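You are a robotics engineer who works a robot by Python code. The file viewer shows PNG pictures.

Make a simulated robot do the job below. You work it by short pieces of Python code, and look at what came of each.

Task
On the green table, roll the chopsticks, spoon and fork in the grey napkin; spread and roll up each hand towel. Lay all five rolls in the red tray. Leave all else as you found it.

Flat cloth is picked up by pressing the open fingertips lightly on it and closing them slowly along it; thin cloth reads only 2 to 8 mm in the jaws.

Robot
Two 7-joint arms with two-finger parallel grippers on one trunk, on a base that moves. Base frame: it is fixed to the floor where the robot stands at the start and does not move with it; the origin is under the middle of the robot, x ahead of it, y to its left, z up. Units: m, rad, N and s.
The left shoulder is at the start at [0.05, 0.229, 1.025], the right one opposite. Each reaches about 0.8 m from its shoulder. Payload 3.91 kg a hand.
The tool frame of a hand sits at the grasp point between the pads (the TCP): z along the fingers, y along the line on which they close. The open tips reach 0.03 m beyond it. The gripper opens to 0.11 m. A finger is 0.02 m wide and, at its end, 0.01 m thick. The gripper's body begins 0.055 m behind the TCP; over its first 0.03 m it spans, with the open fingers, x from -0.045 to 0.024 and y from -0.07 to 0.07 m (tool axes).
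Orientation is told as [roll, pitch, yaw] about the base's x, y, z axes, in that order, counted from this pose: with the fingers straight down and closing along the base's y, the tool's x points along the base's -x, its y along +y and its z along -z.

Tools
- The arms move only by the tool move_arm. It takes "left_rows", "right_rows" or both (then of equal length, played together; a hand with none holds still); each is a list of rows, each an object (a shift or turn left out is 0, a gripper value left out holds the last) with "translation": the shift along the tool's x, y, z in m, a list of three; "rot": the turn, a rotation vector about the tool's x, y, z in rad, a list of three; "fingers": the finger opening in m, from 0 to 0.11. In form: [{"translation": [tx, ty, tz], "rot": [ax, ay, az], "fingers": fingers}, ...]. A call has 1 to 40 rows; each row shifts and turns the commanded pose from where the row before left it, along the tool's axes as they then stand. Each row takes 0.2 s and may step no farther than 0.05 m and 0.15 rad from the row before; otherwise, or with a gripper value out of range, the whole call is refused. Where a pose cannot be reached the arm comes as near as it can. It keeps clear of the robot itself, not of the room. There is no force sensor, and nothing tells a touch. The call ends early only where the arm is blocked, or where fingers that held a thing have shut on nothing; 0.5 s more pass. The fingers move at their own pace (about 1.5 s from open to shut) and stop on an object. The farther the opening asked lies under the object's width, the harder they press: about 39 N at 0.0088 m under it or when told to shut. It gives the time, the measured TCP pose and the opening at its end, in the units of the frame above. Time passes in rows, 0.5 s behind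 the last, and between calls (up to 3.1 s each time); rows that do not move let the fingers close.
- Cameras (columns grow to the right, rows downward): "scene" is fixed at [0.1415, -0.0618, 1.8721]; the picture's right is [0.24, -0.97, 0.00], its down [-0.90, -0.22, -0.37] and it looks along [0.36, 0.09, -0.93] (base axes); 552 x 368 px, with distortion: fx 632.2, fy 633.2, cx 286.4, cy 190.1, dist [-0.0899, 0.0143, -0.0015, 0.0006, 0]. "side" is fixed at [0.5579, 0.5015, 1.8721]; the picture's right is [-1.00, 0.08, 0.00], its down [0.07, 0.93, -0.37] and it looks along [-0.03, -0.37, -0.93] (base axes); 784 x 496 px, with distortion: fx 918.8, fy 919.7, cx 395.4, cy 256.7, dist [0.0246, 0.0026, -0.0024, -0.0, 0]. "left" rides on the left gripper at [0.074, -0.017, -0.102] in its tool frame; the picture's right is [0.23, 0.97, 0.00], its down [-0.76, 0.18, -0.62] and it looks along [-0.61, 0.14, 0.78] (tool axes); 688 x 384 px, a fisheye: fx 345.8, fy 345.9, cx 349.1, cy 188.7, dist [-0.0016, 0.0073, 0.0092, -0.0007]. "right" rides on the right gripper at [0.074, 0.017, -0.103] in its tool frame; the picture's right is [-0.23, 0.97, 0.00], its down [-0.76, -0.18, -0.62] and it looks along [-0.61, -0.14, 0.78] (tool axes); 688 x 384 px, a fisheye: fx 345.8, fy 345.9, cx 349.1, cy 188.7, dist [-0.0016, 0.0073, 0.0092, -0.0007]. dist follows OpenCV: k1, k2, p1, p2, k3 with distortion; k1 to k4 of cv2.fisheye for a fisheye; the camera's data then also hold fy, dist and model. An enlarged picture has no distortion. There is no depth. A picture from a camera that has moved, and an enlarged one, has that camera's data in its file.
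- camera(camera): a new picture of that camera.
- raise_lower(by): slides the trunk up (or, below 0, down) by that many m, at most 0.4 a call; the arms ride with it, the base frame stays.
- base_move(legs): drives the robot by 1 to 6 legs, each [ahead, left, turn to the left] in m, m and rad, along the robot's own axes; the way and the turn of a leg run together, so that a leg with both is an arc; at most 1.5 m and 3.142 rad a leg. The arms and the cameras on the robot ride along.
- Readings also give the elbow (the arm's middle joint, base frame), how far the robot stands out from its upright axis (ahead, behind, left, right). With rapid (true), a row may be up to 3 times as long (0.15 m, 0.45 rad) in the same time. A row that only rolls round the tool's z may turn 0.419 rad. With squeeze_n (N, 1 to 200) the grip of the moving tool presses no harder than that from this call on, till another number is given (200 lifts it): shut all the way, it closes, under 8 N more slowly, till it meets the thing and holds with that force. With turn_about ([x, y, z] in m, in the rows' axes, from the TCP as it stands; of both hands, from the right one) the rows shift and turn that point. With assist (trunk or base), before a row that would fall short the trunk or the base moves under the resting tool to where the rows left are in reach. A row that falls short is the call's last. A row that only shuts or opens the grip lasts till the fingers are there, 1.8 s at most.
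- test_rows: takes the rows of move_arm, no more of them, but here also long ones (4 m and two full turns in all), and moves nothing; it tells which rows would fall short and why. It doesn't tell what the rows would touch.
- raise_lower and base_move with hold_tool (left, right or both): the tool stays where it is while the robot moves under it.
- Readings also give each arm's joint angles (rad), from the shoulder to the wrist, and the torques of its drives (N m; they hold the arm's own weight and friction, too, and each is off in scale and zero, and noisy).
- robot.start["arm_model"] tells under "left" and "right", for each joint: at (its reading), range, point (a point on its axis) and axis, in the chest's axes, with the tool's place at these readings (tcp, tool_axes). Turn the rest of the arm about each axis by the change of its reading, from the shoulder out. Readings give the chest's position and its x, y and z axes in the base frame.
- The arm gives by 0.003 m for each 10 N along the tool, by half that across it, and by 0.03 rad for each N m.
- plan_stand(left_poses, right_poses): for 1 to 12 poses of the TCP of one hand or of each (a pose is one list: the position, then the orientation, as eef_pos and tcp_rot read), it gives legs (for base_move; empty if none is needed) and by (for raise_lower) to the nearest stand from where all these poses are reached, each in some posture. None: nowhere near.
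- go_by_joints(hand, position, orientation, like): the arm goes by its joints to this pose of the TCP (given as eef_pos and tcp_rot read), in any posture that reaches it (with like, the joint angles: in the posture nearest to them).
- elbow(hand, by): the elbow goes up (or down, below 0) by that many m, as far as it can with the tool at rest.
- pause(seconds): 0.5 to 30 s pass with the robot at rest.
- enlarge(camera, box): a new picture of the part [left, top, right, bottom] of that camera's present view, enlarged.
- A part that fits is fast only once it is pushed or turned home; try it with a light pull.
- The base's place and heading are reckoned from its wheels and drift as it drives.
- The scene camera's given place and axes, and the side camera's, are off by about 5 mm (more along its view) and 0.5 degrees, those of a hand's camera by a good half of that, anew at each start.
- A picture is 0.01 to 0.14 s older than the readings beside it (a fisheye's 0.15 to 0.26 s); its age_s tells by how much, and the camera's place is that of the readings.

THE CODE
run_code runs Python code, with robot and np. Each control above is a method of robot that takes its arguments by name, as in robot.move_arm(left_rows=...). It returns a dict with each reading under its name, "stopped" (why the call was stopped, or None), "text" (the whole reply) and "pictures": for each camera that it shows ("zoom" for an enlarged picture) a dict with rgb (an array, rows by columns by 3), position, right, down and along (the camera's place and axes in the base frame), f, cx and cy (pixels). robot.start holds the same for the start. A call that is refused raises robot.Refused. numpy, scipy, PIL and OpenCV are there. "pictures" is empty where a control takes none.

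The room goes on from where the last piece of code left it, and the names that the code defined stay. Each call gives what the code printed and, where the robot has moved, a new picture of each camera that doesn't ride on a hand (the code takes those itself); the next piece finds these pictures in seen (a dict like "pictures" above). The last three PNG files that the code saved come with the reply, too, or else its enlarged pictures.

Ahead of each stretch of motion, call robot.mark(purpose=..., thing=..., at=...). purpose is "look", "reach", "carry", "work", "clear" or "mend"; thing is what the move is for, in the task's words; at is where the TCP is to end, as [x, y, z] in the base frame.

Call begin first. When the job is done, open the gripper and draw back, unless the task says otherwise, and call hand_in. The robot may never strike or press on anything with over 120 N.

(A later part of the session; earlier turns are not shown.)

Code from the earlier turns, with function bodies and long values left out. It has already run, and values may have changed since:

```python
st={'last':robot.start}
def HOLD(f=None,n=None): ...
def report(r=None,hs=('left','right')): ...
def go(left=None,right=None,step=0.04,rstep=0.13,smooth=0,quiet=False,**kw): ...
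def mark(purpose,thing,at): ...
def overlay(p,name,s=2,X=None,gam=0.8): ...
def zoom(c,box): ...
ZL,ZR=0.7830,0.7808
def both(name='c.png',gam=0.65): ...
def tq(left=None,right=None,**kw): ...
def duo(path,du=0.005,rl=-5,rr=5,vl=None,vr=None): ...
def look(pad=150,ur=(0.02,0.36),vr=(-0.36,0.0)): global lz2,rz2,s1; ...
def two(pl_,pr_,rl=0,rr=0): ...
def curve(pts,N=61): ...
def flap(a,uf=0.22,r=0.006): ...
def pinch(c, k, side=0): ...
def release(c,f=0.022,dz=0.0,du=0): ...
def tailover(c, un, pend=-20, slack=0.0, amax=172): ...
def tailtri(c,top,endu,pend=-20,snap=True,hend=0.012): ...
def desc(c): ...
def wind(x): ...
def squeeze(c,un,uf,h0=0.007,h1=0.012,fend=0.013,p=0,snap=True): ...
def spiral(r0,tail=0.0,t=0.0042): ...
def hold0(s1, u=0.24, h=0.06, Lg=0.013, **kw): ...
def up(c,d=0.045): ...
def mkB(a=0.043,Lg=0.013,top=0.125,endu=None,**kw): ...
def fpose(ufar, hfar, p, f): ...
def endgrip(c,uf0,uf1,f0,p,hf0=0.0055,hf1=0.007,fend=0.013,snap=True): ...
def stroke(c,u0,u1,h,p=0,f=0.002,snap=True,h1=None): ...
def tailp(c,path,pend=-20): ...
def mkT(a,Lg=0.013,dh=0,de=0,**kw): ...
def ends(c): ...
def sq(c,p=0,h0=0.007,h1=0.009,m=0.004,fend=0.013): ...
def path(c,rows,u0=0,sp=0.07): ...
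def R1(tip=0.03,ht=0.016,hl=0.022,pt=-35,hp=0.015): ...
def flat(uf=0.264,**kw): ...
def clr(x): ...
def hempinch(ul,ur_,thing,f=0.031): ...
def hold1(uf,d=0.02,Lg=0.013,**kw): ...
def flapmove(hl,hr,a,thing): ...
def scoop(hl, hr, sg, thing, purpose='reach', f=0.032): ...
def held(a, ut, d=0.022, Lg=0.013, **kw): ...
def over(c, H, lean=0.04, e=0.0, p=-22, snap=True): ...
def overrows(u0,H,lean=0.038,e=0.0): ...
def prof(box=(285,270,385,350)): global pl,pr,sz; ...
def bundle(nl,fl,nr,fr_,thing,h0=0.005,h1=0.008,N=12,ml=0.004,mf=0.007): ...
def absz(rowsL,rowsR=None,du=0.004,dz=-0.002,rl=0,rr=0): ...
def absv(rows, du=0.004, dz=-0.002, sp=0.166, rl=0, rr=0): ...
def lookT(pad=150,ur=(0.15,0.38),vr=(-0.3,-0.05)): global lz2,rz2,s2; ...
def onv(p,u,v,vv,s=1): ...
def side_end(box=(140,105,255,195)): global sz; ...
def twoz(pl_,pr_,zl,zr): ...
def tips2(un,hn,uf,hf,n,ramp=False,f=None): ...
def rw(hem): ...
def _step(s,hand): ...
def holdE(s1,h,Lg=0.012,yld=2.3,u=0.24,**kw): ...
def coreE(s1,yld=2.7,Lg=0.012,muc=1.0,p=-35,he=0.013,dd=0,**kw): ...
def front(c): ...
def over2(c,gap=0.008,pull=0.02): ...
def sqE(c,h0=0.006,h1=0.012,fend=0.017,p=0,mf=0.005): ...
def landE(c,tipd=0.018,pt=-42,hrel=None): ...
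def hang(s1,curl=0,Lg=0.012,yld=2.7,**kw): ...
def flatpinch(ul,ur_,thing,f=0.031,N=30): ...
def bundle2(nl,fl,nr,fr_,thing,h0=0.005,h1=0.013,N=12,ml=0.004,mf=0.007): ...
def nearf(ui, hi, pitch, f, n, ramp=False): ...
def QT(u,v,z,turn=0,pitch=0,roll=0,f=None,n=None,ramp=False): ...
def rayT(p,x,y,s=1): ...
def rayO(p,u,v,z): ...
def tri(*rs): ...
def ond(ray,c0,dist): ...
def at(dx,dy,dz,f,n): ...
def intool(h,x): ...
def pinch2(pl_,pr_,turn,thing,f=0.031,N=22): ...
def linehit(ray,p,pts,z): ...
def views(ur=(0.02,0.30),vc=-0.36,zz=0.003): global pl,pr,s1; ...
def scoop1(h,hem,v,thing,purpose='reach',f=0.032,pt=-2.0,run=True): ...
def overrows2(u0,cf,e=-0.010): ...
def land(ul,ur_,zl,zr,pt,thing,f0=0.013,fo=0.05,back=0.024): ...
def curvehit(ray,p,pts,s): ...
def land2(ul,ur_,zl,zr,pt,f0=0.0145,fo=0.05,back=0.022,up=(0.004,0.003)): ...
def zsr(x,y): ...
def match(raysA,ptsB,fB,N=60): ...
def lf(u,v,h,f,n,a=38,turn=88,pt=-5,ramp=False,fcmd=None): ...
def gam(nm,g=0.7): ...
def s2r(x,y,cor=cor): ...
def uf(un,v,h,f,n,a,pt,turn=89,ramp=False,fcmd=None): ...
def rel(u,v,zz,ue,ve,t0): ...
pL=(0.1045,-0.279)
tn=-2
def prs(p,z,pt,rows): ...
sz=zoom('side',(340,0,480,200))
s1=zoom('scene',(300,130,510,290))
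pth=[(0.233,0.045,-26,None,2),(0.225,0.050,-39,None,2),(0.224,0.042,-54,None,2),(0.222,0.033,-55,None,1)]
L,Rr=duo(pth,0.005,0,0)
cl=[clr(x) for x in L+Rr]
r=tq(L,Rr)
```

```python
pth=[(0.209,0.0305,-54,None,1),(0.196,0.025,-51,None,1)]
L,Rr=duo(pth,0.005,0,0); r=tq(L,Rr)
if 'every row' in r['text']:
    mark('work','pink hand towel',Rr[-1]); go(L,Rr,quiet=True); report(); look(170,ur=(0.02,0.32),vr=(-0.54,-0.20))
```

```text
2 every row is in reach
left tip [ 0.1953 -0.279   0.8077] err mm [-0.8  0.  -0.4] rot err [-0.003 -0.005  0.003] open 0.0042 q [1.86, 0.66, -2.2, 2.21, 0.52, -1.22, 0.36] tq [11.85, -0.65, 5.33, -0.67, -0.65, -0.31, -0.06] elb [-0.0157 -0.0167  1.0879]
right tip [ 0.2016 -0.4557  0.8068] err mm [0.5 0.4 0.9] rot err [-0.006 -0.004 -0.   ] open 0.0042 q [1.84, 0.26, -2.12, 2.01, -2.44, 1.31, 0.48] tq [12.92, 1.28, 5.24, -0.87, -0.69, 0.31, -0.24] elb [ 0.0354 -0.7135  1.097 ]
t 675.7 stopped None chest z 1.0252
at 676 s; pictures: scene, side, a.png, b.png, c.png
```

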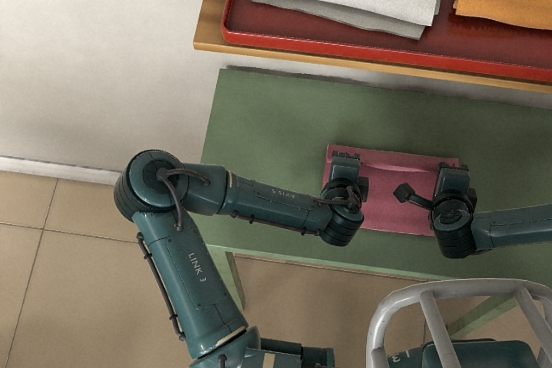

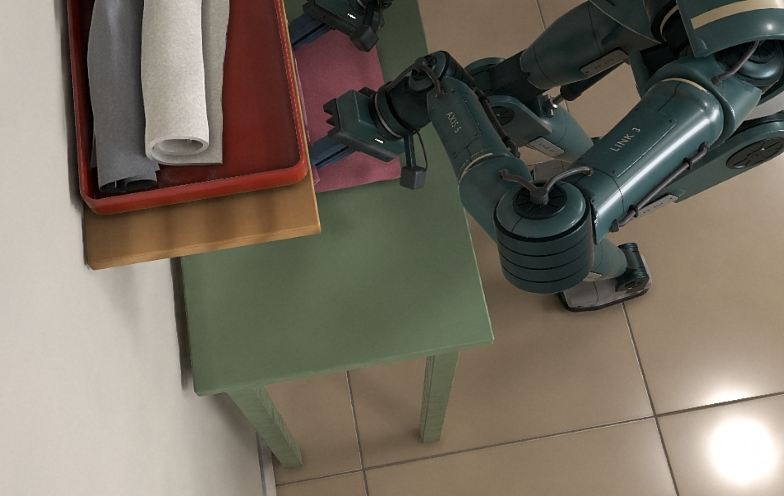

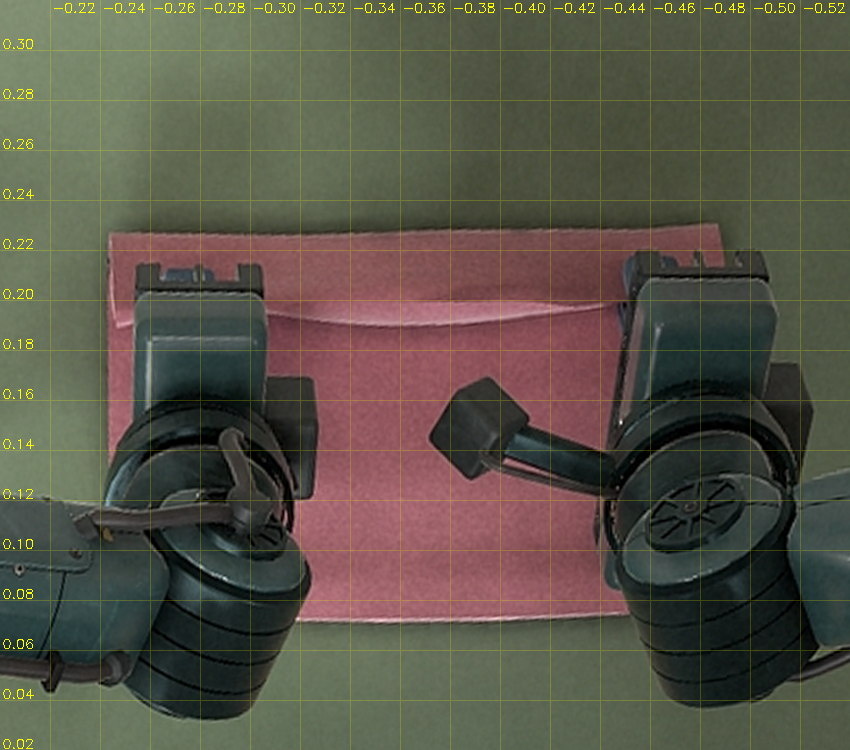

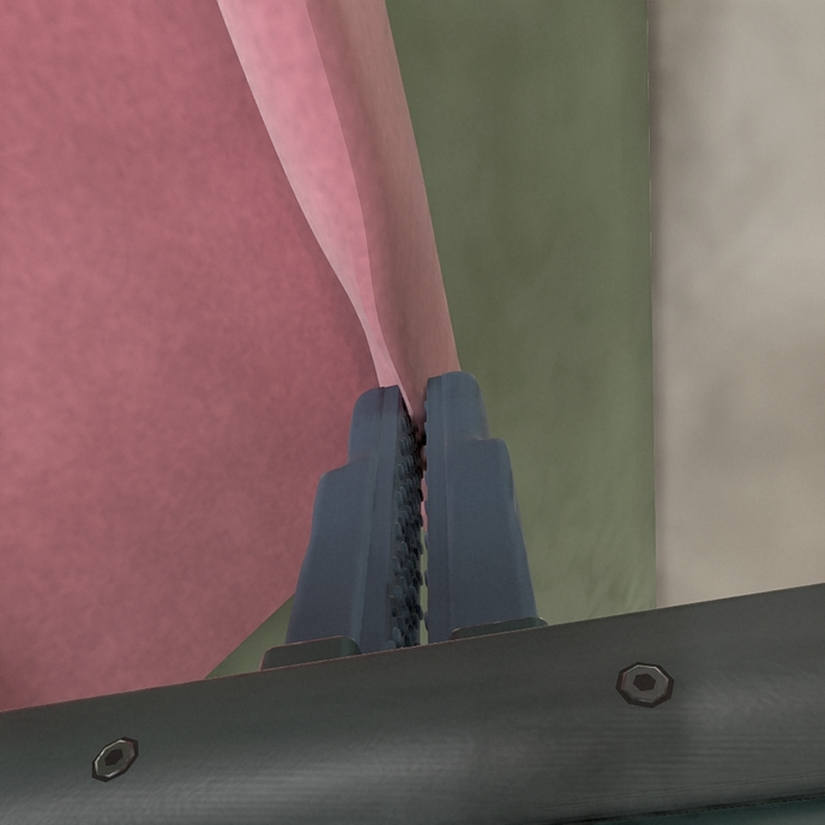

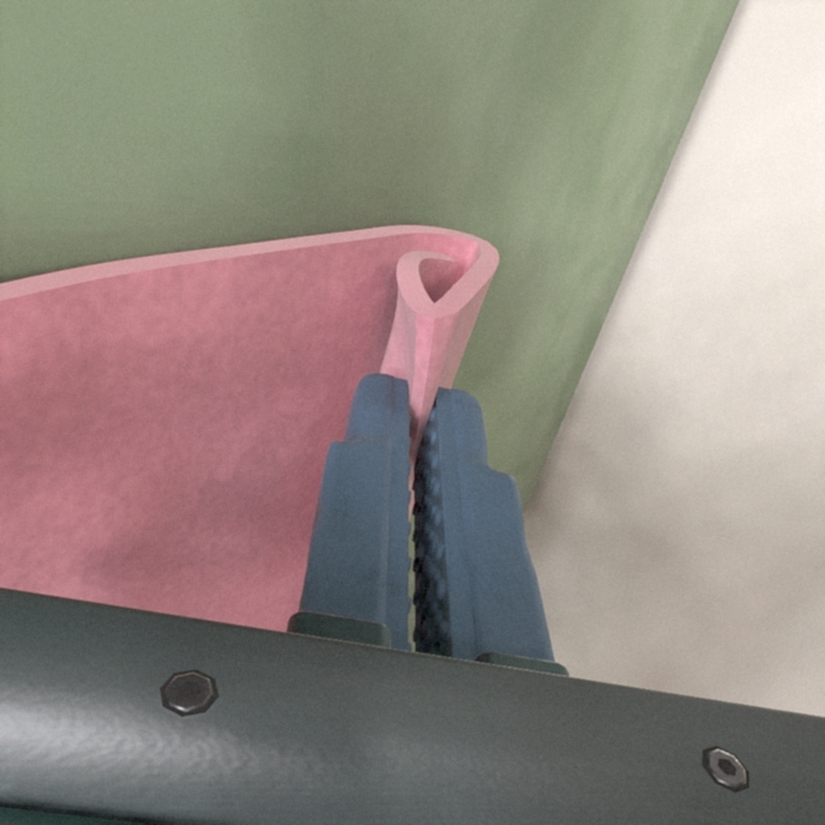

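```python
L,Rr=two([(0.184,0.0165,-47,None,1),(0.173,0.015,-43,None,2)],[(0.189,0.016,-47,None,1),(0.178,0.0145,-43,None,2)])
r=tq(L,Rr)
if 'every row' in r['text']:
    mark('work','pink hand towel',Rr[-1]); go(L,Rr,quiet=True); report(); look(170,ur=(0.02,0.32),vr=(-0.54,-0.20))
```

```text
3 every row is in reach
left tip [ 0.1725 -0.2796  0.7985] err mm [-0.6 -0.5  0.5] rot err [-0.005 -0.004  0.001] open 0.0042 q [1.89, 0.67, -2.17, 2.23, 0.7, -1.18, 0.29] tq [11.17, -1.32, 5.06, -0.26, -0.43, -0.19, -0.04] elb [-0.0194 -0.0131  1.0949]
right tip [ 0.1787 -0.4563  0.7966] err mm [ 0.7 -0.2  1.3] rot err [-0.004 -0.001 -0.   ] open 0.0042 q [1.85, 0.28, -2.08, 2.03, -2.29, 1.28, 0.41] tq [12.47, 1.93, 4.97, -0.07, -0.57, 0.08, -0.27] elb [ 0.0328 -0.7214  1.0991]
t 677.3 stopped None chest z 1.0252
at 677 s; pictures: scene, side, a.png, b.png, c.png
```

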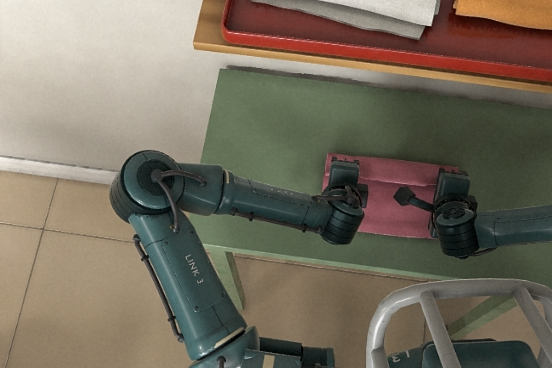

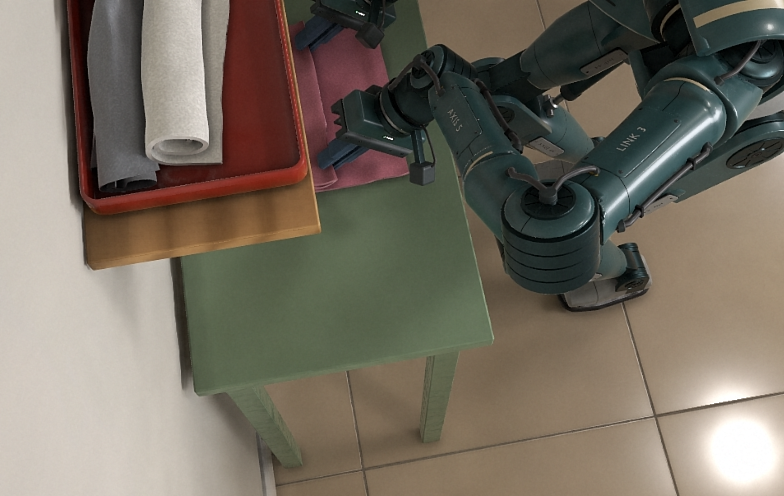

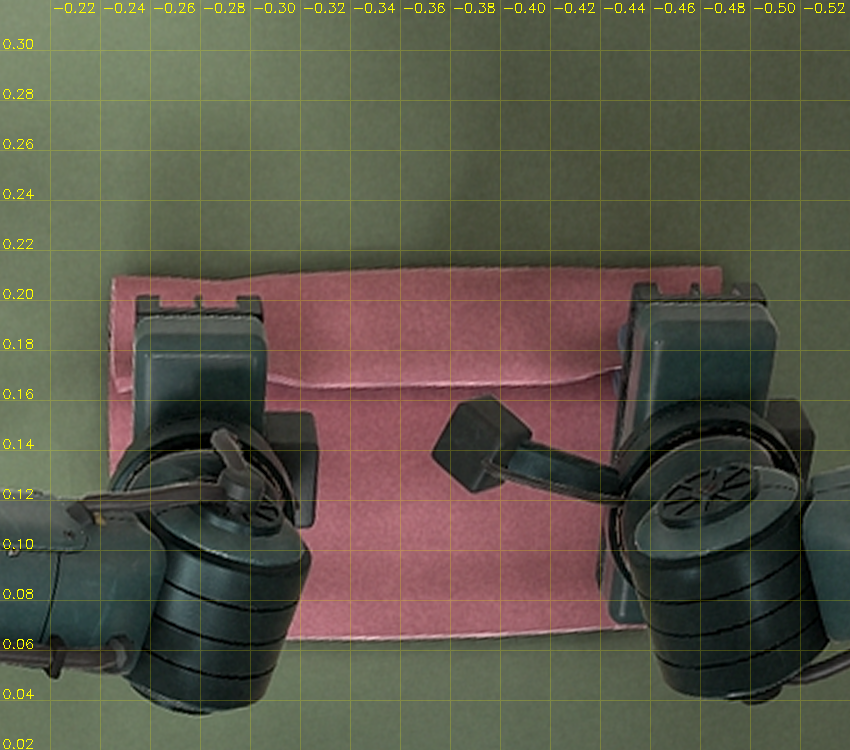

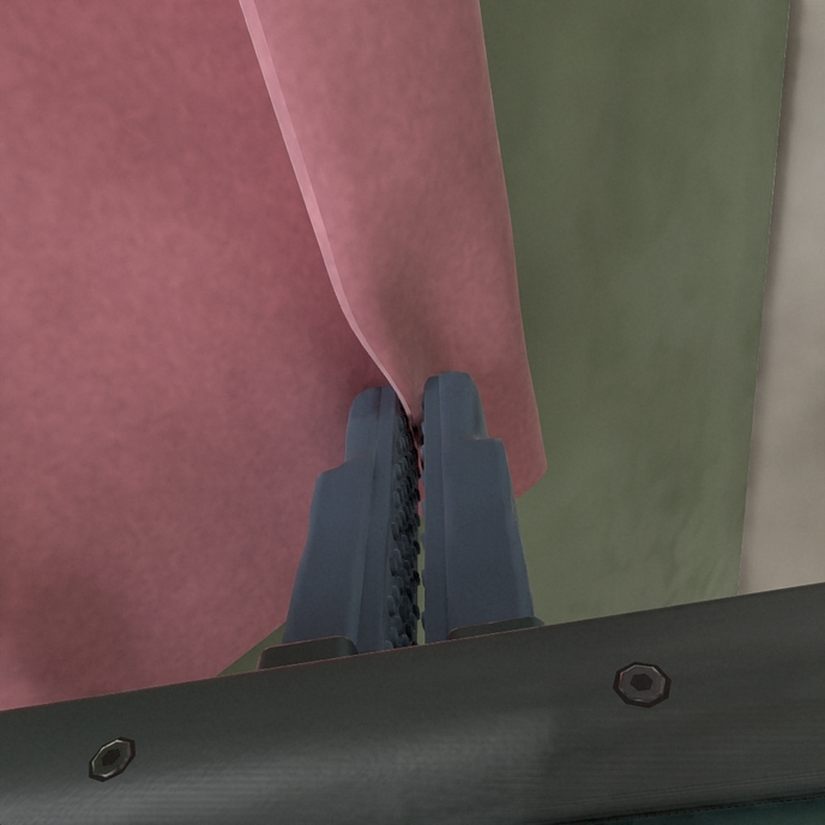

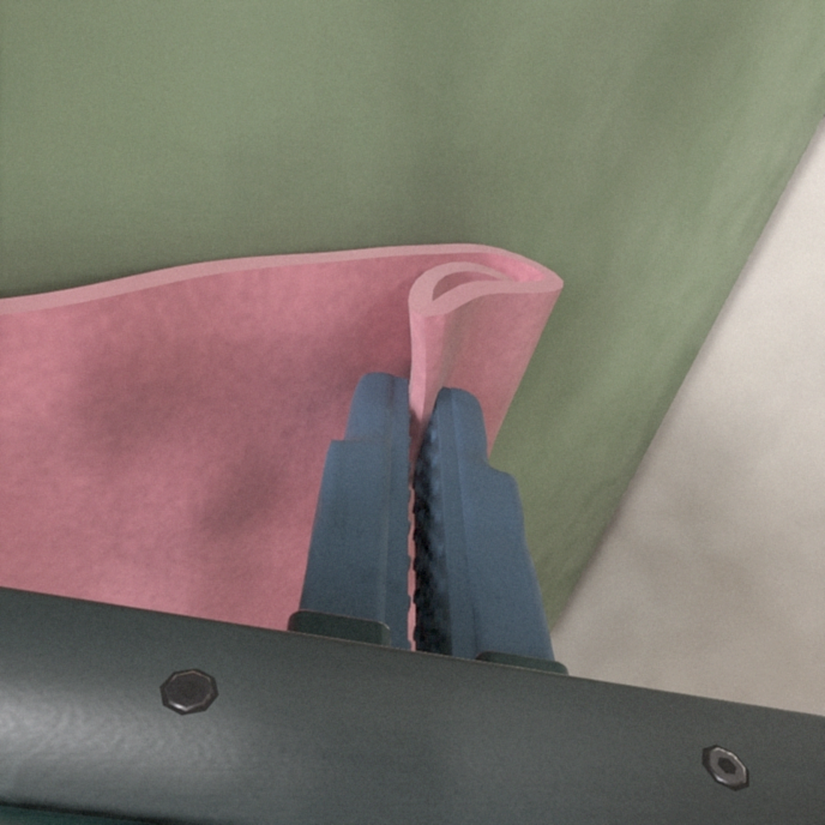

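```python
rel=lambda u,pt:[(u-0.004,0.018,pt,0.013,1),(u-0.015,0.023,pt,0.018,2),(u-0.04,0.044,pt+12,0.026,2),(0.10,0.05,-10,0.032,3)]
L,Rr=two(rel(0.173,-43),rel(0.178,-43)); r=tq(L,Rr)
if 'every row' in r['text']:
    mark('clear','pink hand towel',L[-1]); go(L,Rr,quiet=True,squeeze_n=200); report(); views(vc=-0.365)
```

```text
8 every row is in reach
left tip [ 0.0997 -0.2791  0.8329] err mm [-0.3  0.1 -0.1] rot err [-0.004 -0.001 -0.003] open 0.0321 q [2.07, 0.7, -2.05, 2.11, 1.65, -1.22, -0.23] tq [11.26, -1.04, 5.82, -1.73, -0.19, -0.05, -0.04] elb [-0.04   -0.0082  1.1349]
right tip [ 0.1005 -0.4564  0.8318] err mm [ 0.6 -0.3  1.1] rot err [-0.005  0.003  0.003] open 0.0321 q [1.91, 0.37, -1.85, 1.93, -1.5, 1.32, -0.04] tq [11.58, 1.34, 5.37, -1.3, -0.21, 0.1, -0.28] elb [ 0.0206 -0.7452  1.117 ]
t 679.3 stopped None chest z 1.0248
at 679 s; pictures: scene, side, b.png, a.png, c.png
```

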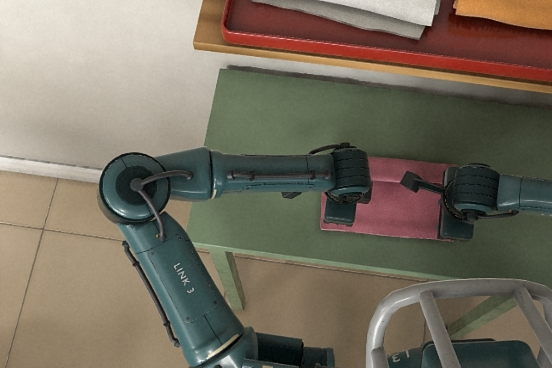

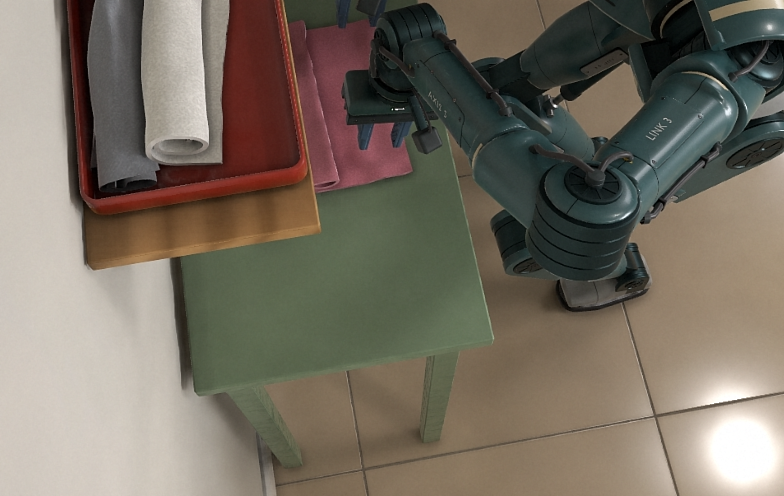

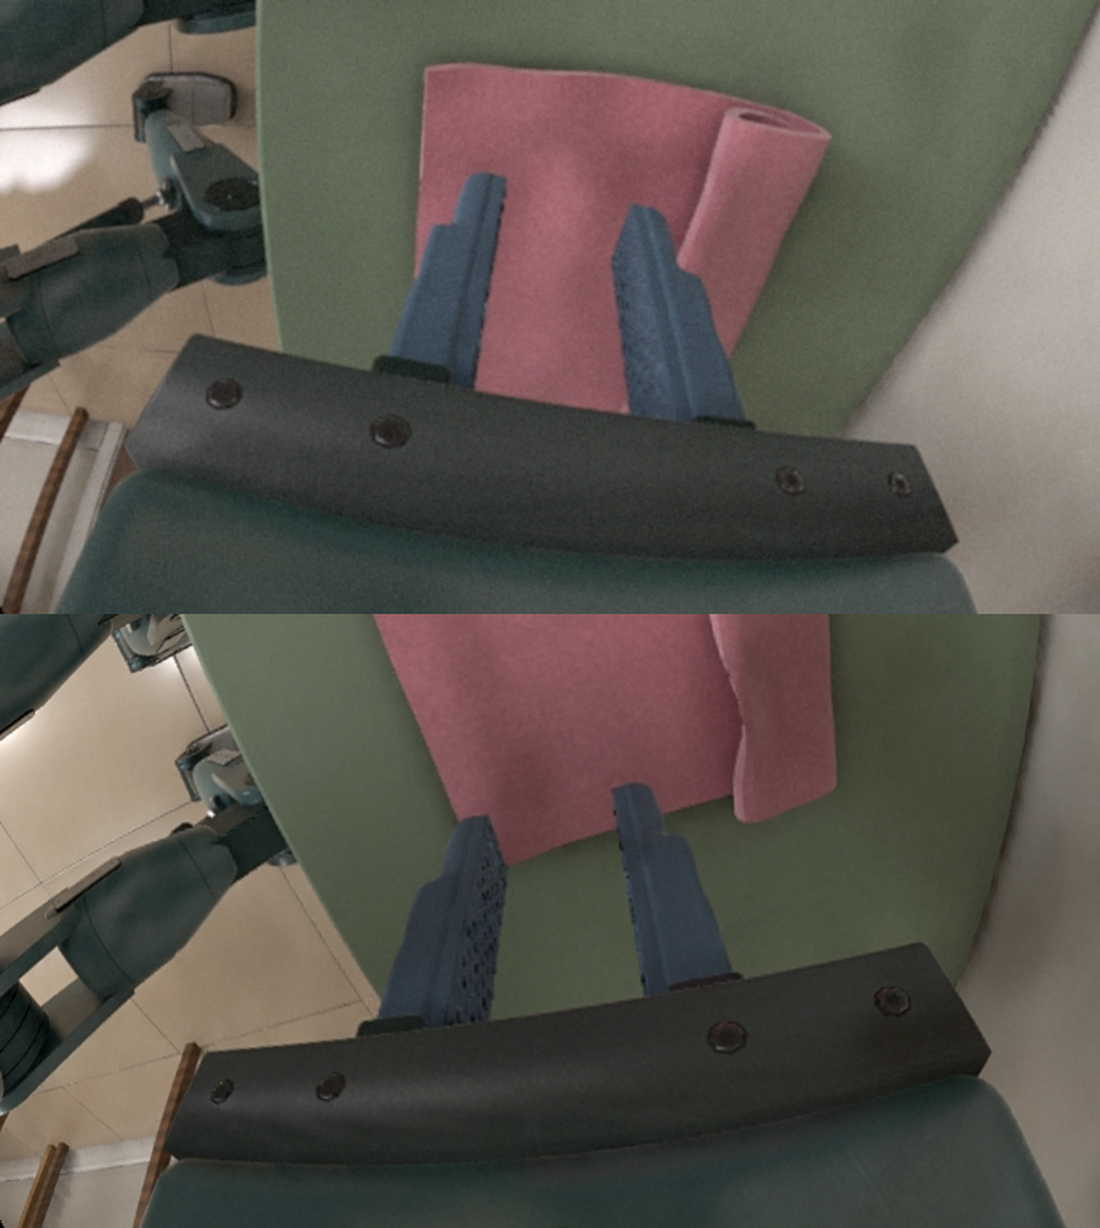

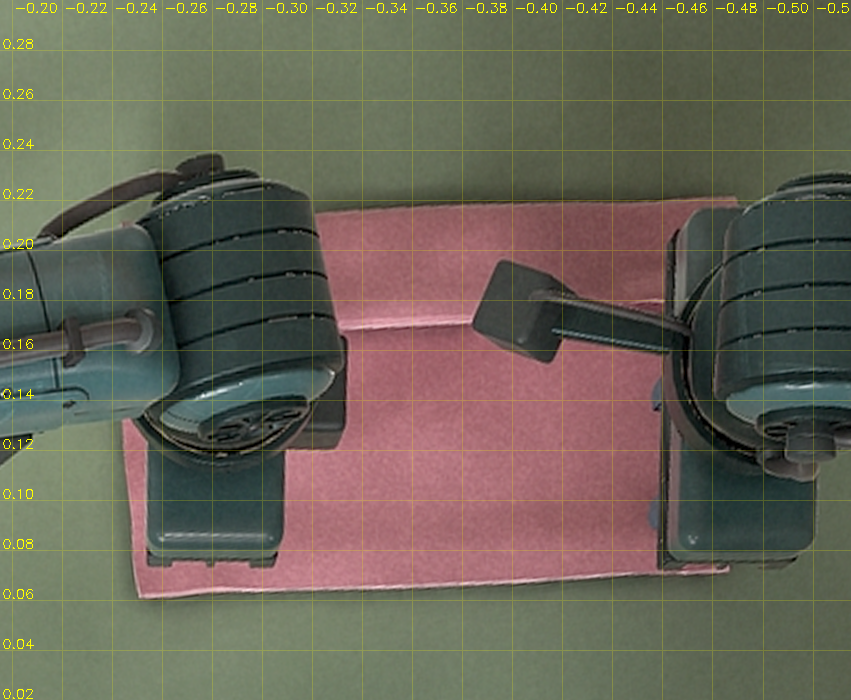

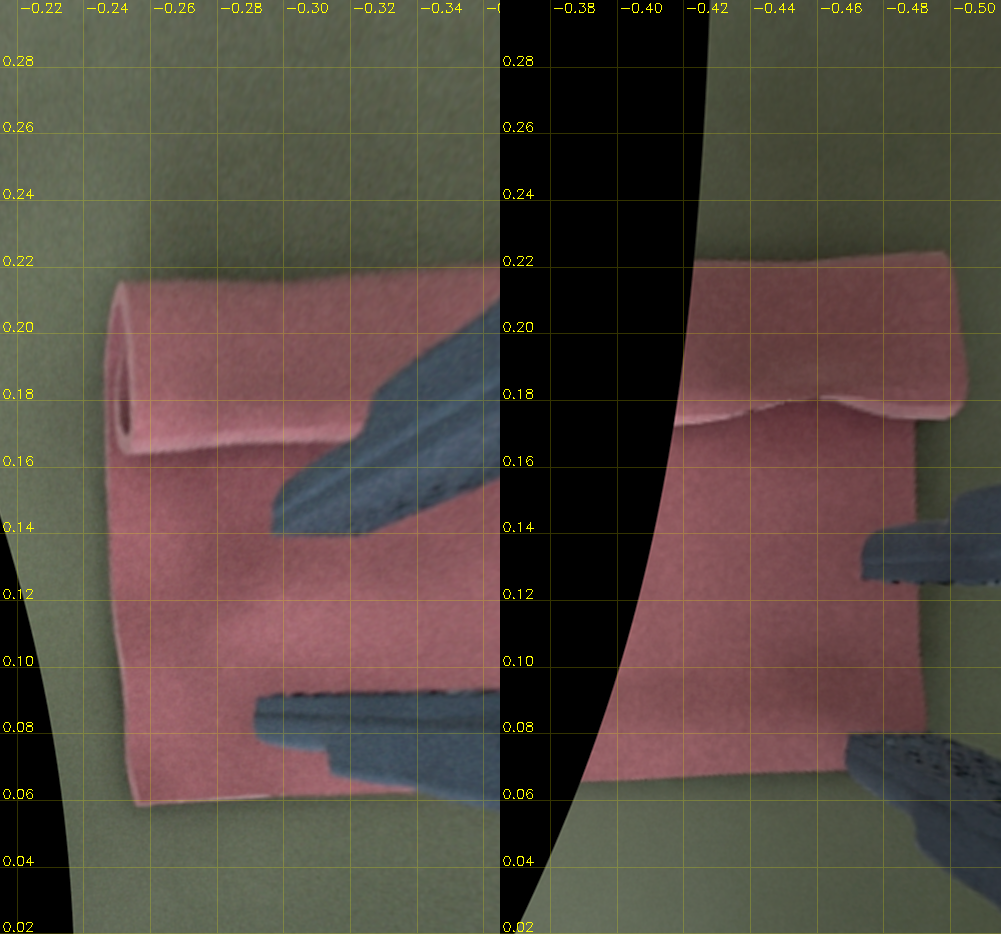

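```python
VL,VR=-0.288,-0.458
a,b=scoop1('left',0.0605,VL,''); c_,d_=scoop1('right',0.0688,VR,'')
mark('reach','pink hand towel',a[-1]); go(a,c_,quiet=True,squeeze_n=200); go(b+[HOLD(0.0,1),HOLD(0.0,1)],d_+[HOLD(0.0,1),HOLD(0.0,1)],squeeze_n=22)
look(150,ur=(0.02,0.30),vr=(-0.54,-0.20))
```

```text
left tip [ 0.0807 -0.2889  0.7857] err mm [-0.8 -0.8  1.3] rot err [-0.004 -0.002 -0.002] open 0.003 q [1.95, 0.63, -2.08, 2.04, 1.71, -1.19, -0.27] tq [10.12, -0.99, 4.19, -1.11, -0.01, -0.53, -0.07] elb [-0.0174 -0.0245  1.112 ]
right tip [ 0.091  -0.4569  0.7856] err mm [1.1 1.  3.8] rot err [ 0.004 -0.005  0.001] open 0.0034 q [1.8, 0.36, -1.89, 1.85, -1.45, 1.28, -0.12] tq [10.3, 1.29, 3.48, -0.84, -0.31, 0.56, -0.23] elb [ 0.0308 -0.7423  1.0859]
t 682.1 stopped None chest z 1.0253
at 682 s; pictures: scene, side, a.png, b.png, c.png
```

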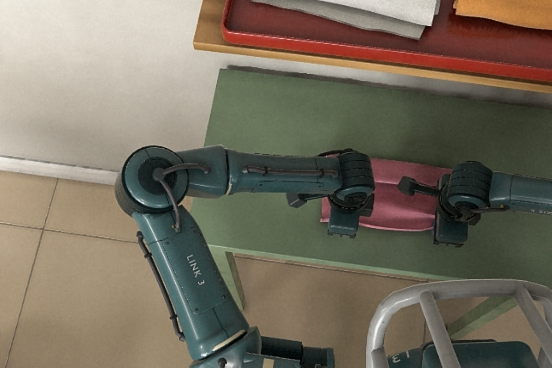

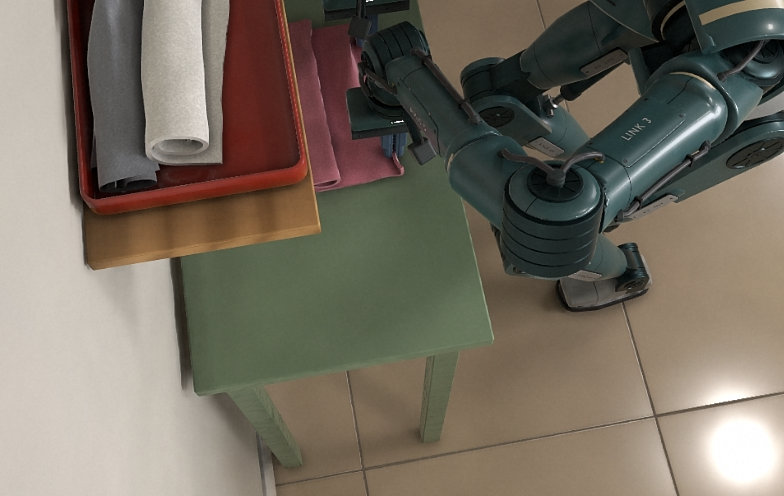

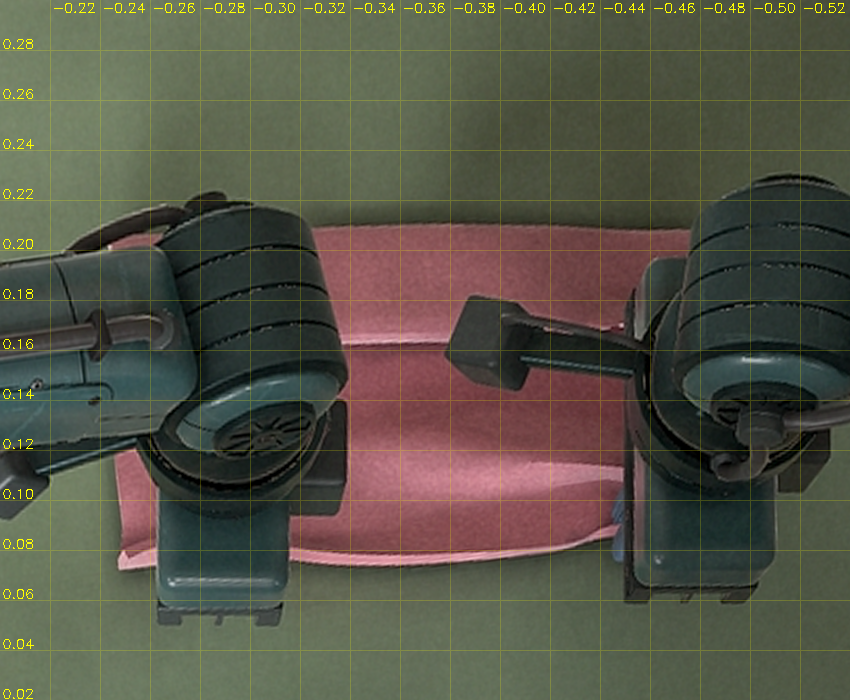

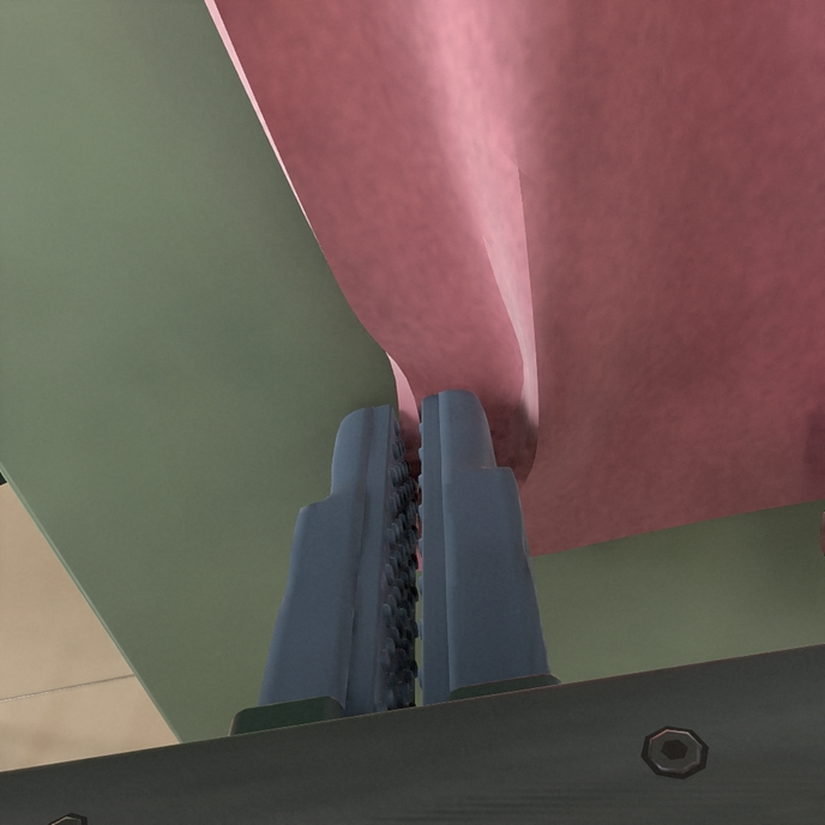

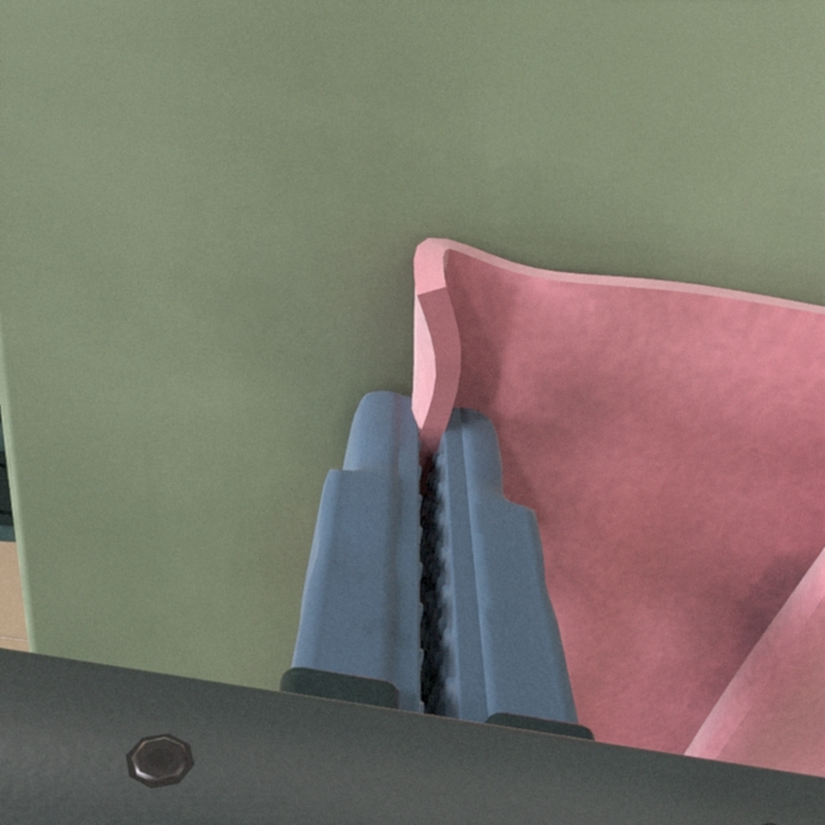

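```python
oL=overrows2(0.081,0.158,e=-0.012); oR=overrows2(0.089,0.167,e=-0.012)
L,Rr=two(oL,oR); cl=[clr(x) for x in L+Rr]; print(cl); r=tq(L,Rr)
if 'every row' in r['text'] and min(cl)>0.008:
    mark('work','pink hand towel',Rr[-1]); go(L[:3],Rr[:3],quiet=True); report(); look(170,ur=(0.05,0.31),vr=(-0.54,-0.20))
```

```text
[0.099, 0.086, 0.081, 0.081, 0.073, 0.061, 0.053, 0.057, 0.094, 0.08, 0.074, 0.074, 0.068, 0.06, 0.055, 0.059]
11 every row is in reach
left tip [ 0.1567 -0.2884  0.8571] err mm [-0.2 -0.2  0.1] rot err [-0.007  0.001 -0.   ] open 0.0029 q [2.09, 0.65, -2.05, 2.05, 1.49, -1.17, -0.19] tq [12.91, -0.22, 5.34, -1.98, -0.5, -0.37, -0.06] elb [-0.035  -0.0196  1.1439]
right tip [ 0.167  -0.4579  0.8573] err mm [ 1.1 -0.   1.5] rot err [ 0.004  0.003 -0.   ] open 0.0036 q [1.95, 0.36, -1.87, 1.85, -1.66, 1.28, -0.06] tq [13.3, 2.21, 5.53, -1.81, -0.45, 0.31, -0.31] elb [ 0.0176 -0.7439  1.128 ]
t 683.5 stopped None chest z 1.0248
at 684 s; pictures: scene, side, a.png, b.png, c.png
```

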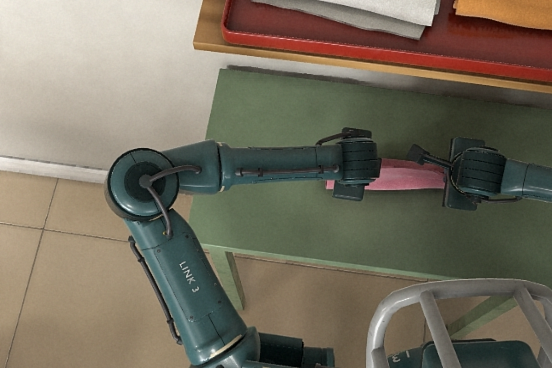

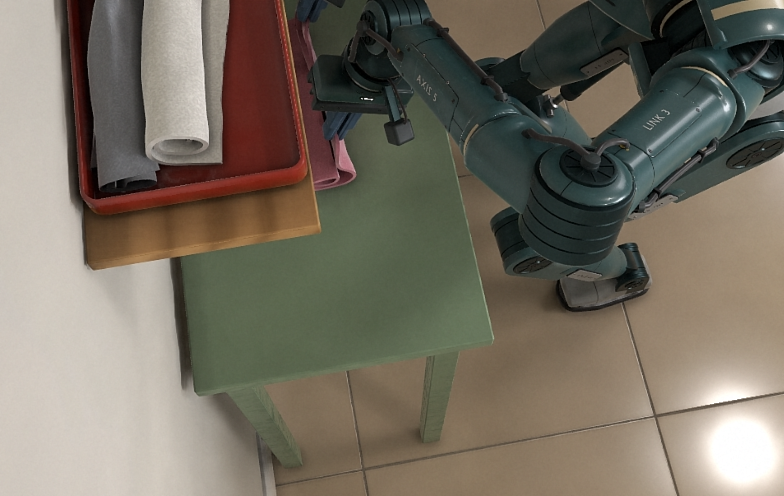

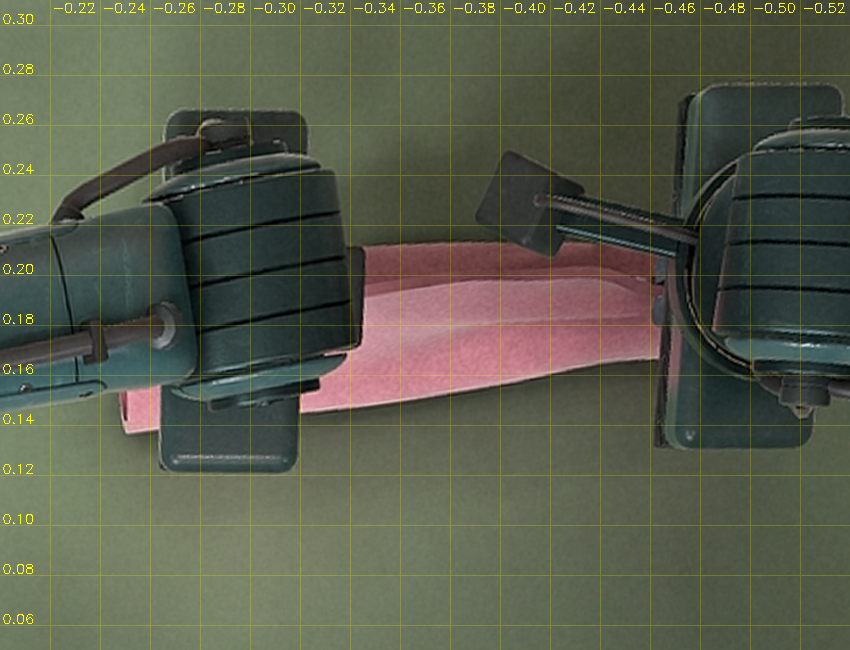

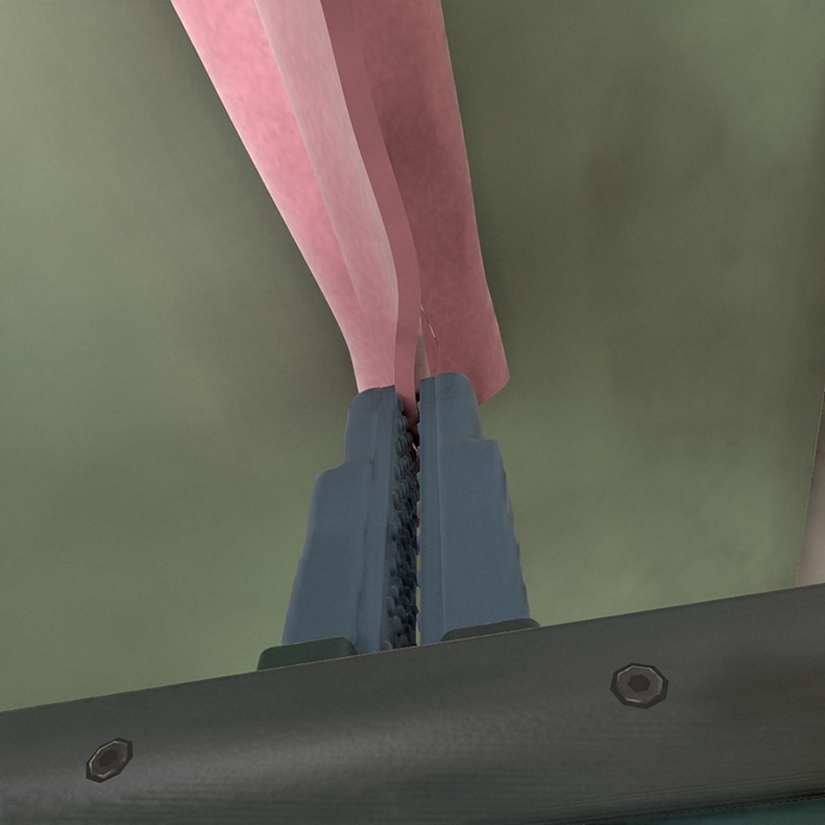

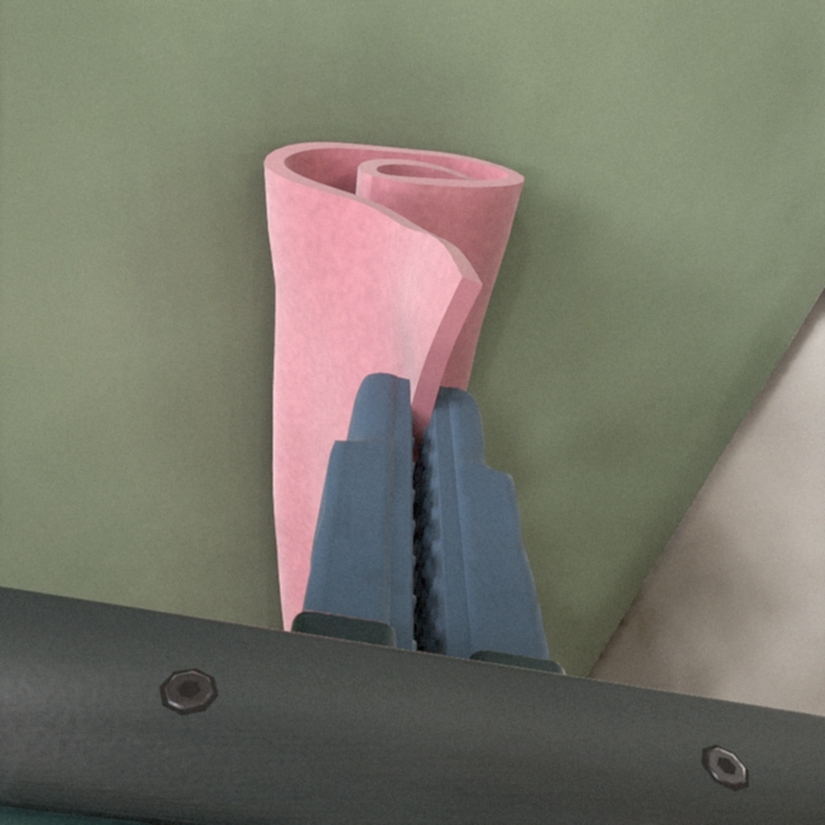

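```python
z5=zoom('right',(290,20,400,140)); overlay(z5,'a.png',1.25); gam('a.png',0.8)
z6=zoom('side',(270,0,370,70)); overlay(z6,'b.png',1.2); gam('b.png',0.8)
z7=zoom('scene',(375,140,465,205)); overlay(z7,'c.png',1.7); gam('c.png',0.8)
```

```text
at 684 s; pictures: a.png, b.png, c.png
```

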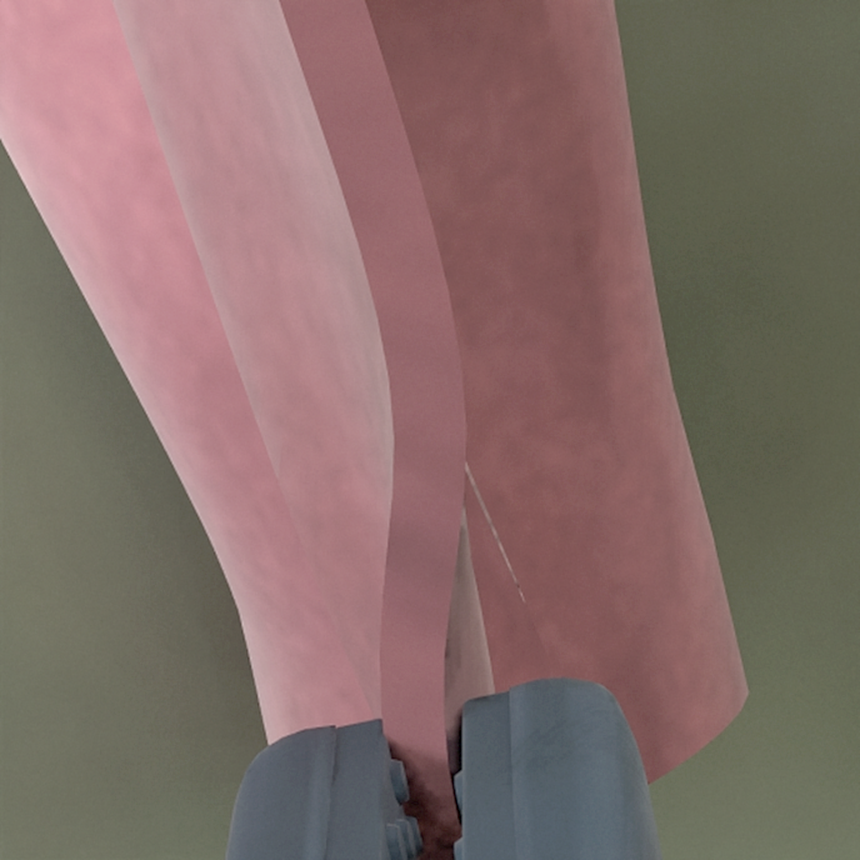

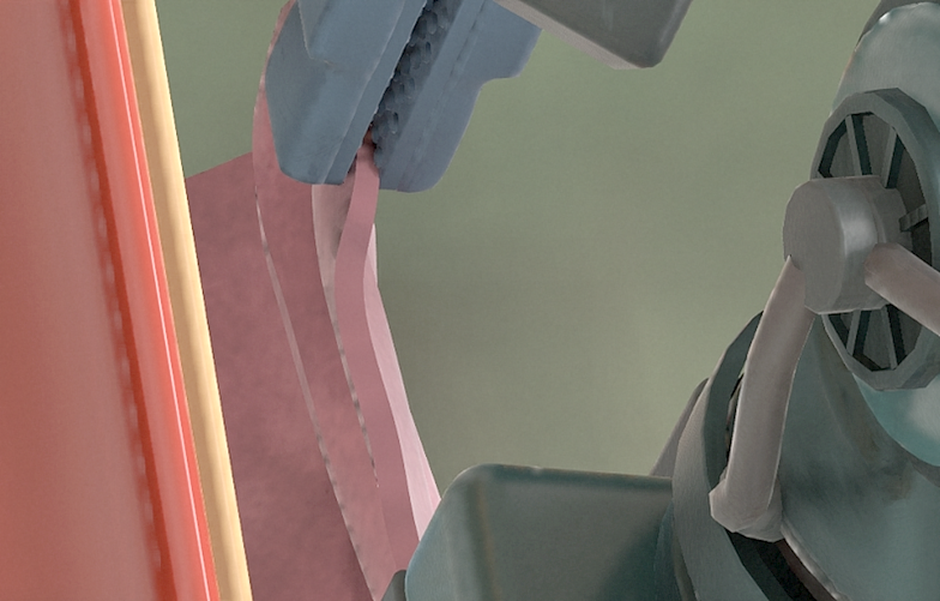

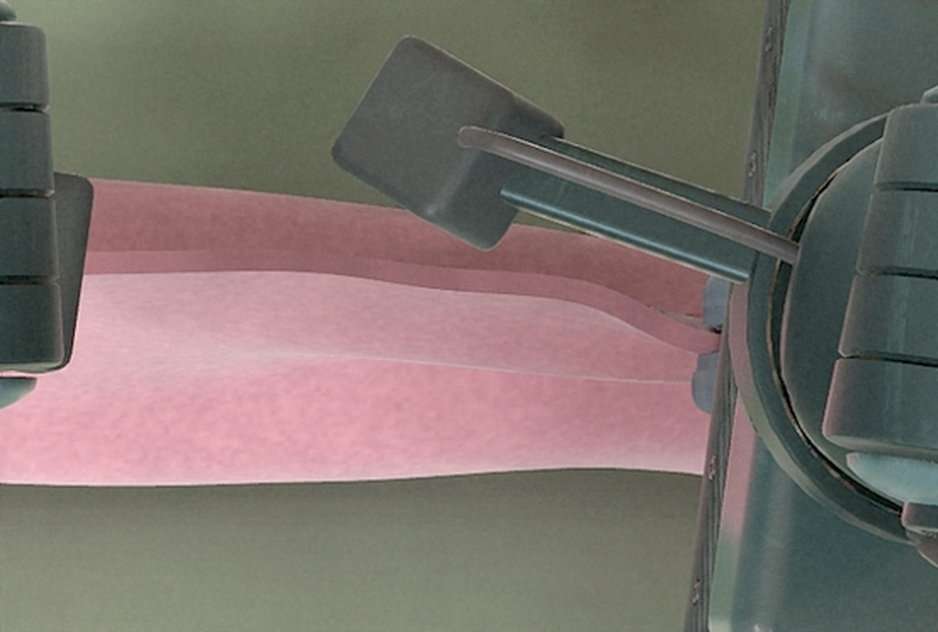

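```python
oL=overrows2(0.079,0.158,e=-0.011)[3:]; oR=overrows2(0.097,0.168,e=-0.010)[3:]
L,Rr=two(oL,oR); print(oL[-1],oR[-1]); r=tq(L,Rr)
if 'every row' in r['text']:
    mark('work','pink hand towel',Rr[-1]); go(L,Rr,quiet=True); report(); look(170,ur=(0.10,0.36),vr=(-0.54,-0.20))
```

```text
(0.22599999999999998, 0.015, -2, None, 1) (0.229, 0.015, -2, None, 1)
6 every row is in reach
left tip [ 0.2249 -0.2889  0.7977] err mm [-1.  -0.7 -0.3] rot err [-0.005  0.001 -0.004] open 0.0029 q [1.84, 0.44, -2.01, 1.42, 1.84, -1.27, -0.69] tq [15.34, 0.31, 5.27, -2.33, -0.26, -0.5, -0.04] elb [ 0.0169 -0.077   1.092 ]
right tip [ 0.2301 -0.4574  0.7977] err mm [1.1 0.7 1.9] rot err [-0.002 -0.    -0.001] open 0.0038 q [1.73, 0.2, -1.86, 1.23, -1.37, 1.37, -0.57] tq [14.83, 2.2, 4.53, -1.28, -0.26, 0.4, -0.15] elb [ 0.0446 -0.6932  1.0671]
t 685.3 stopped None chest z 1.0251
at 685 s; pictures: scene, side, a.png, b.png, c.png
```

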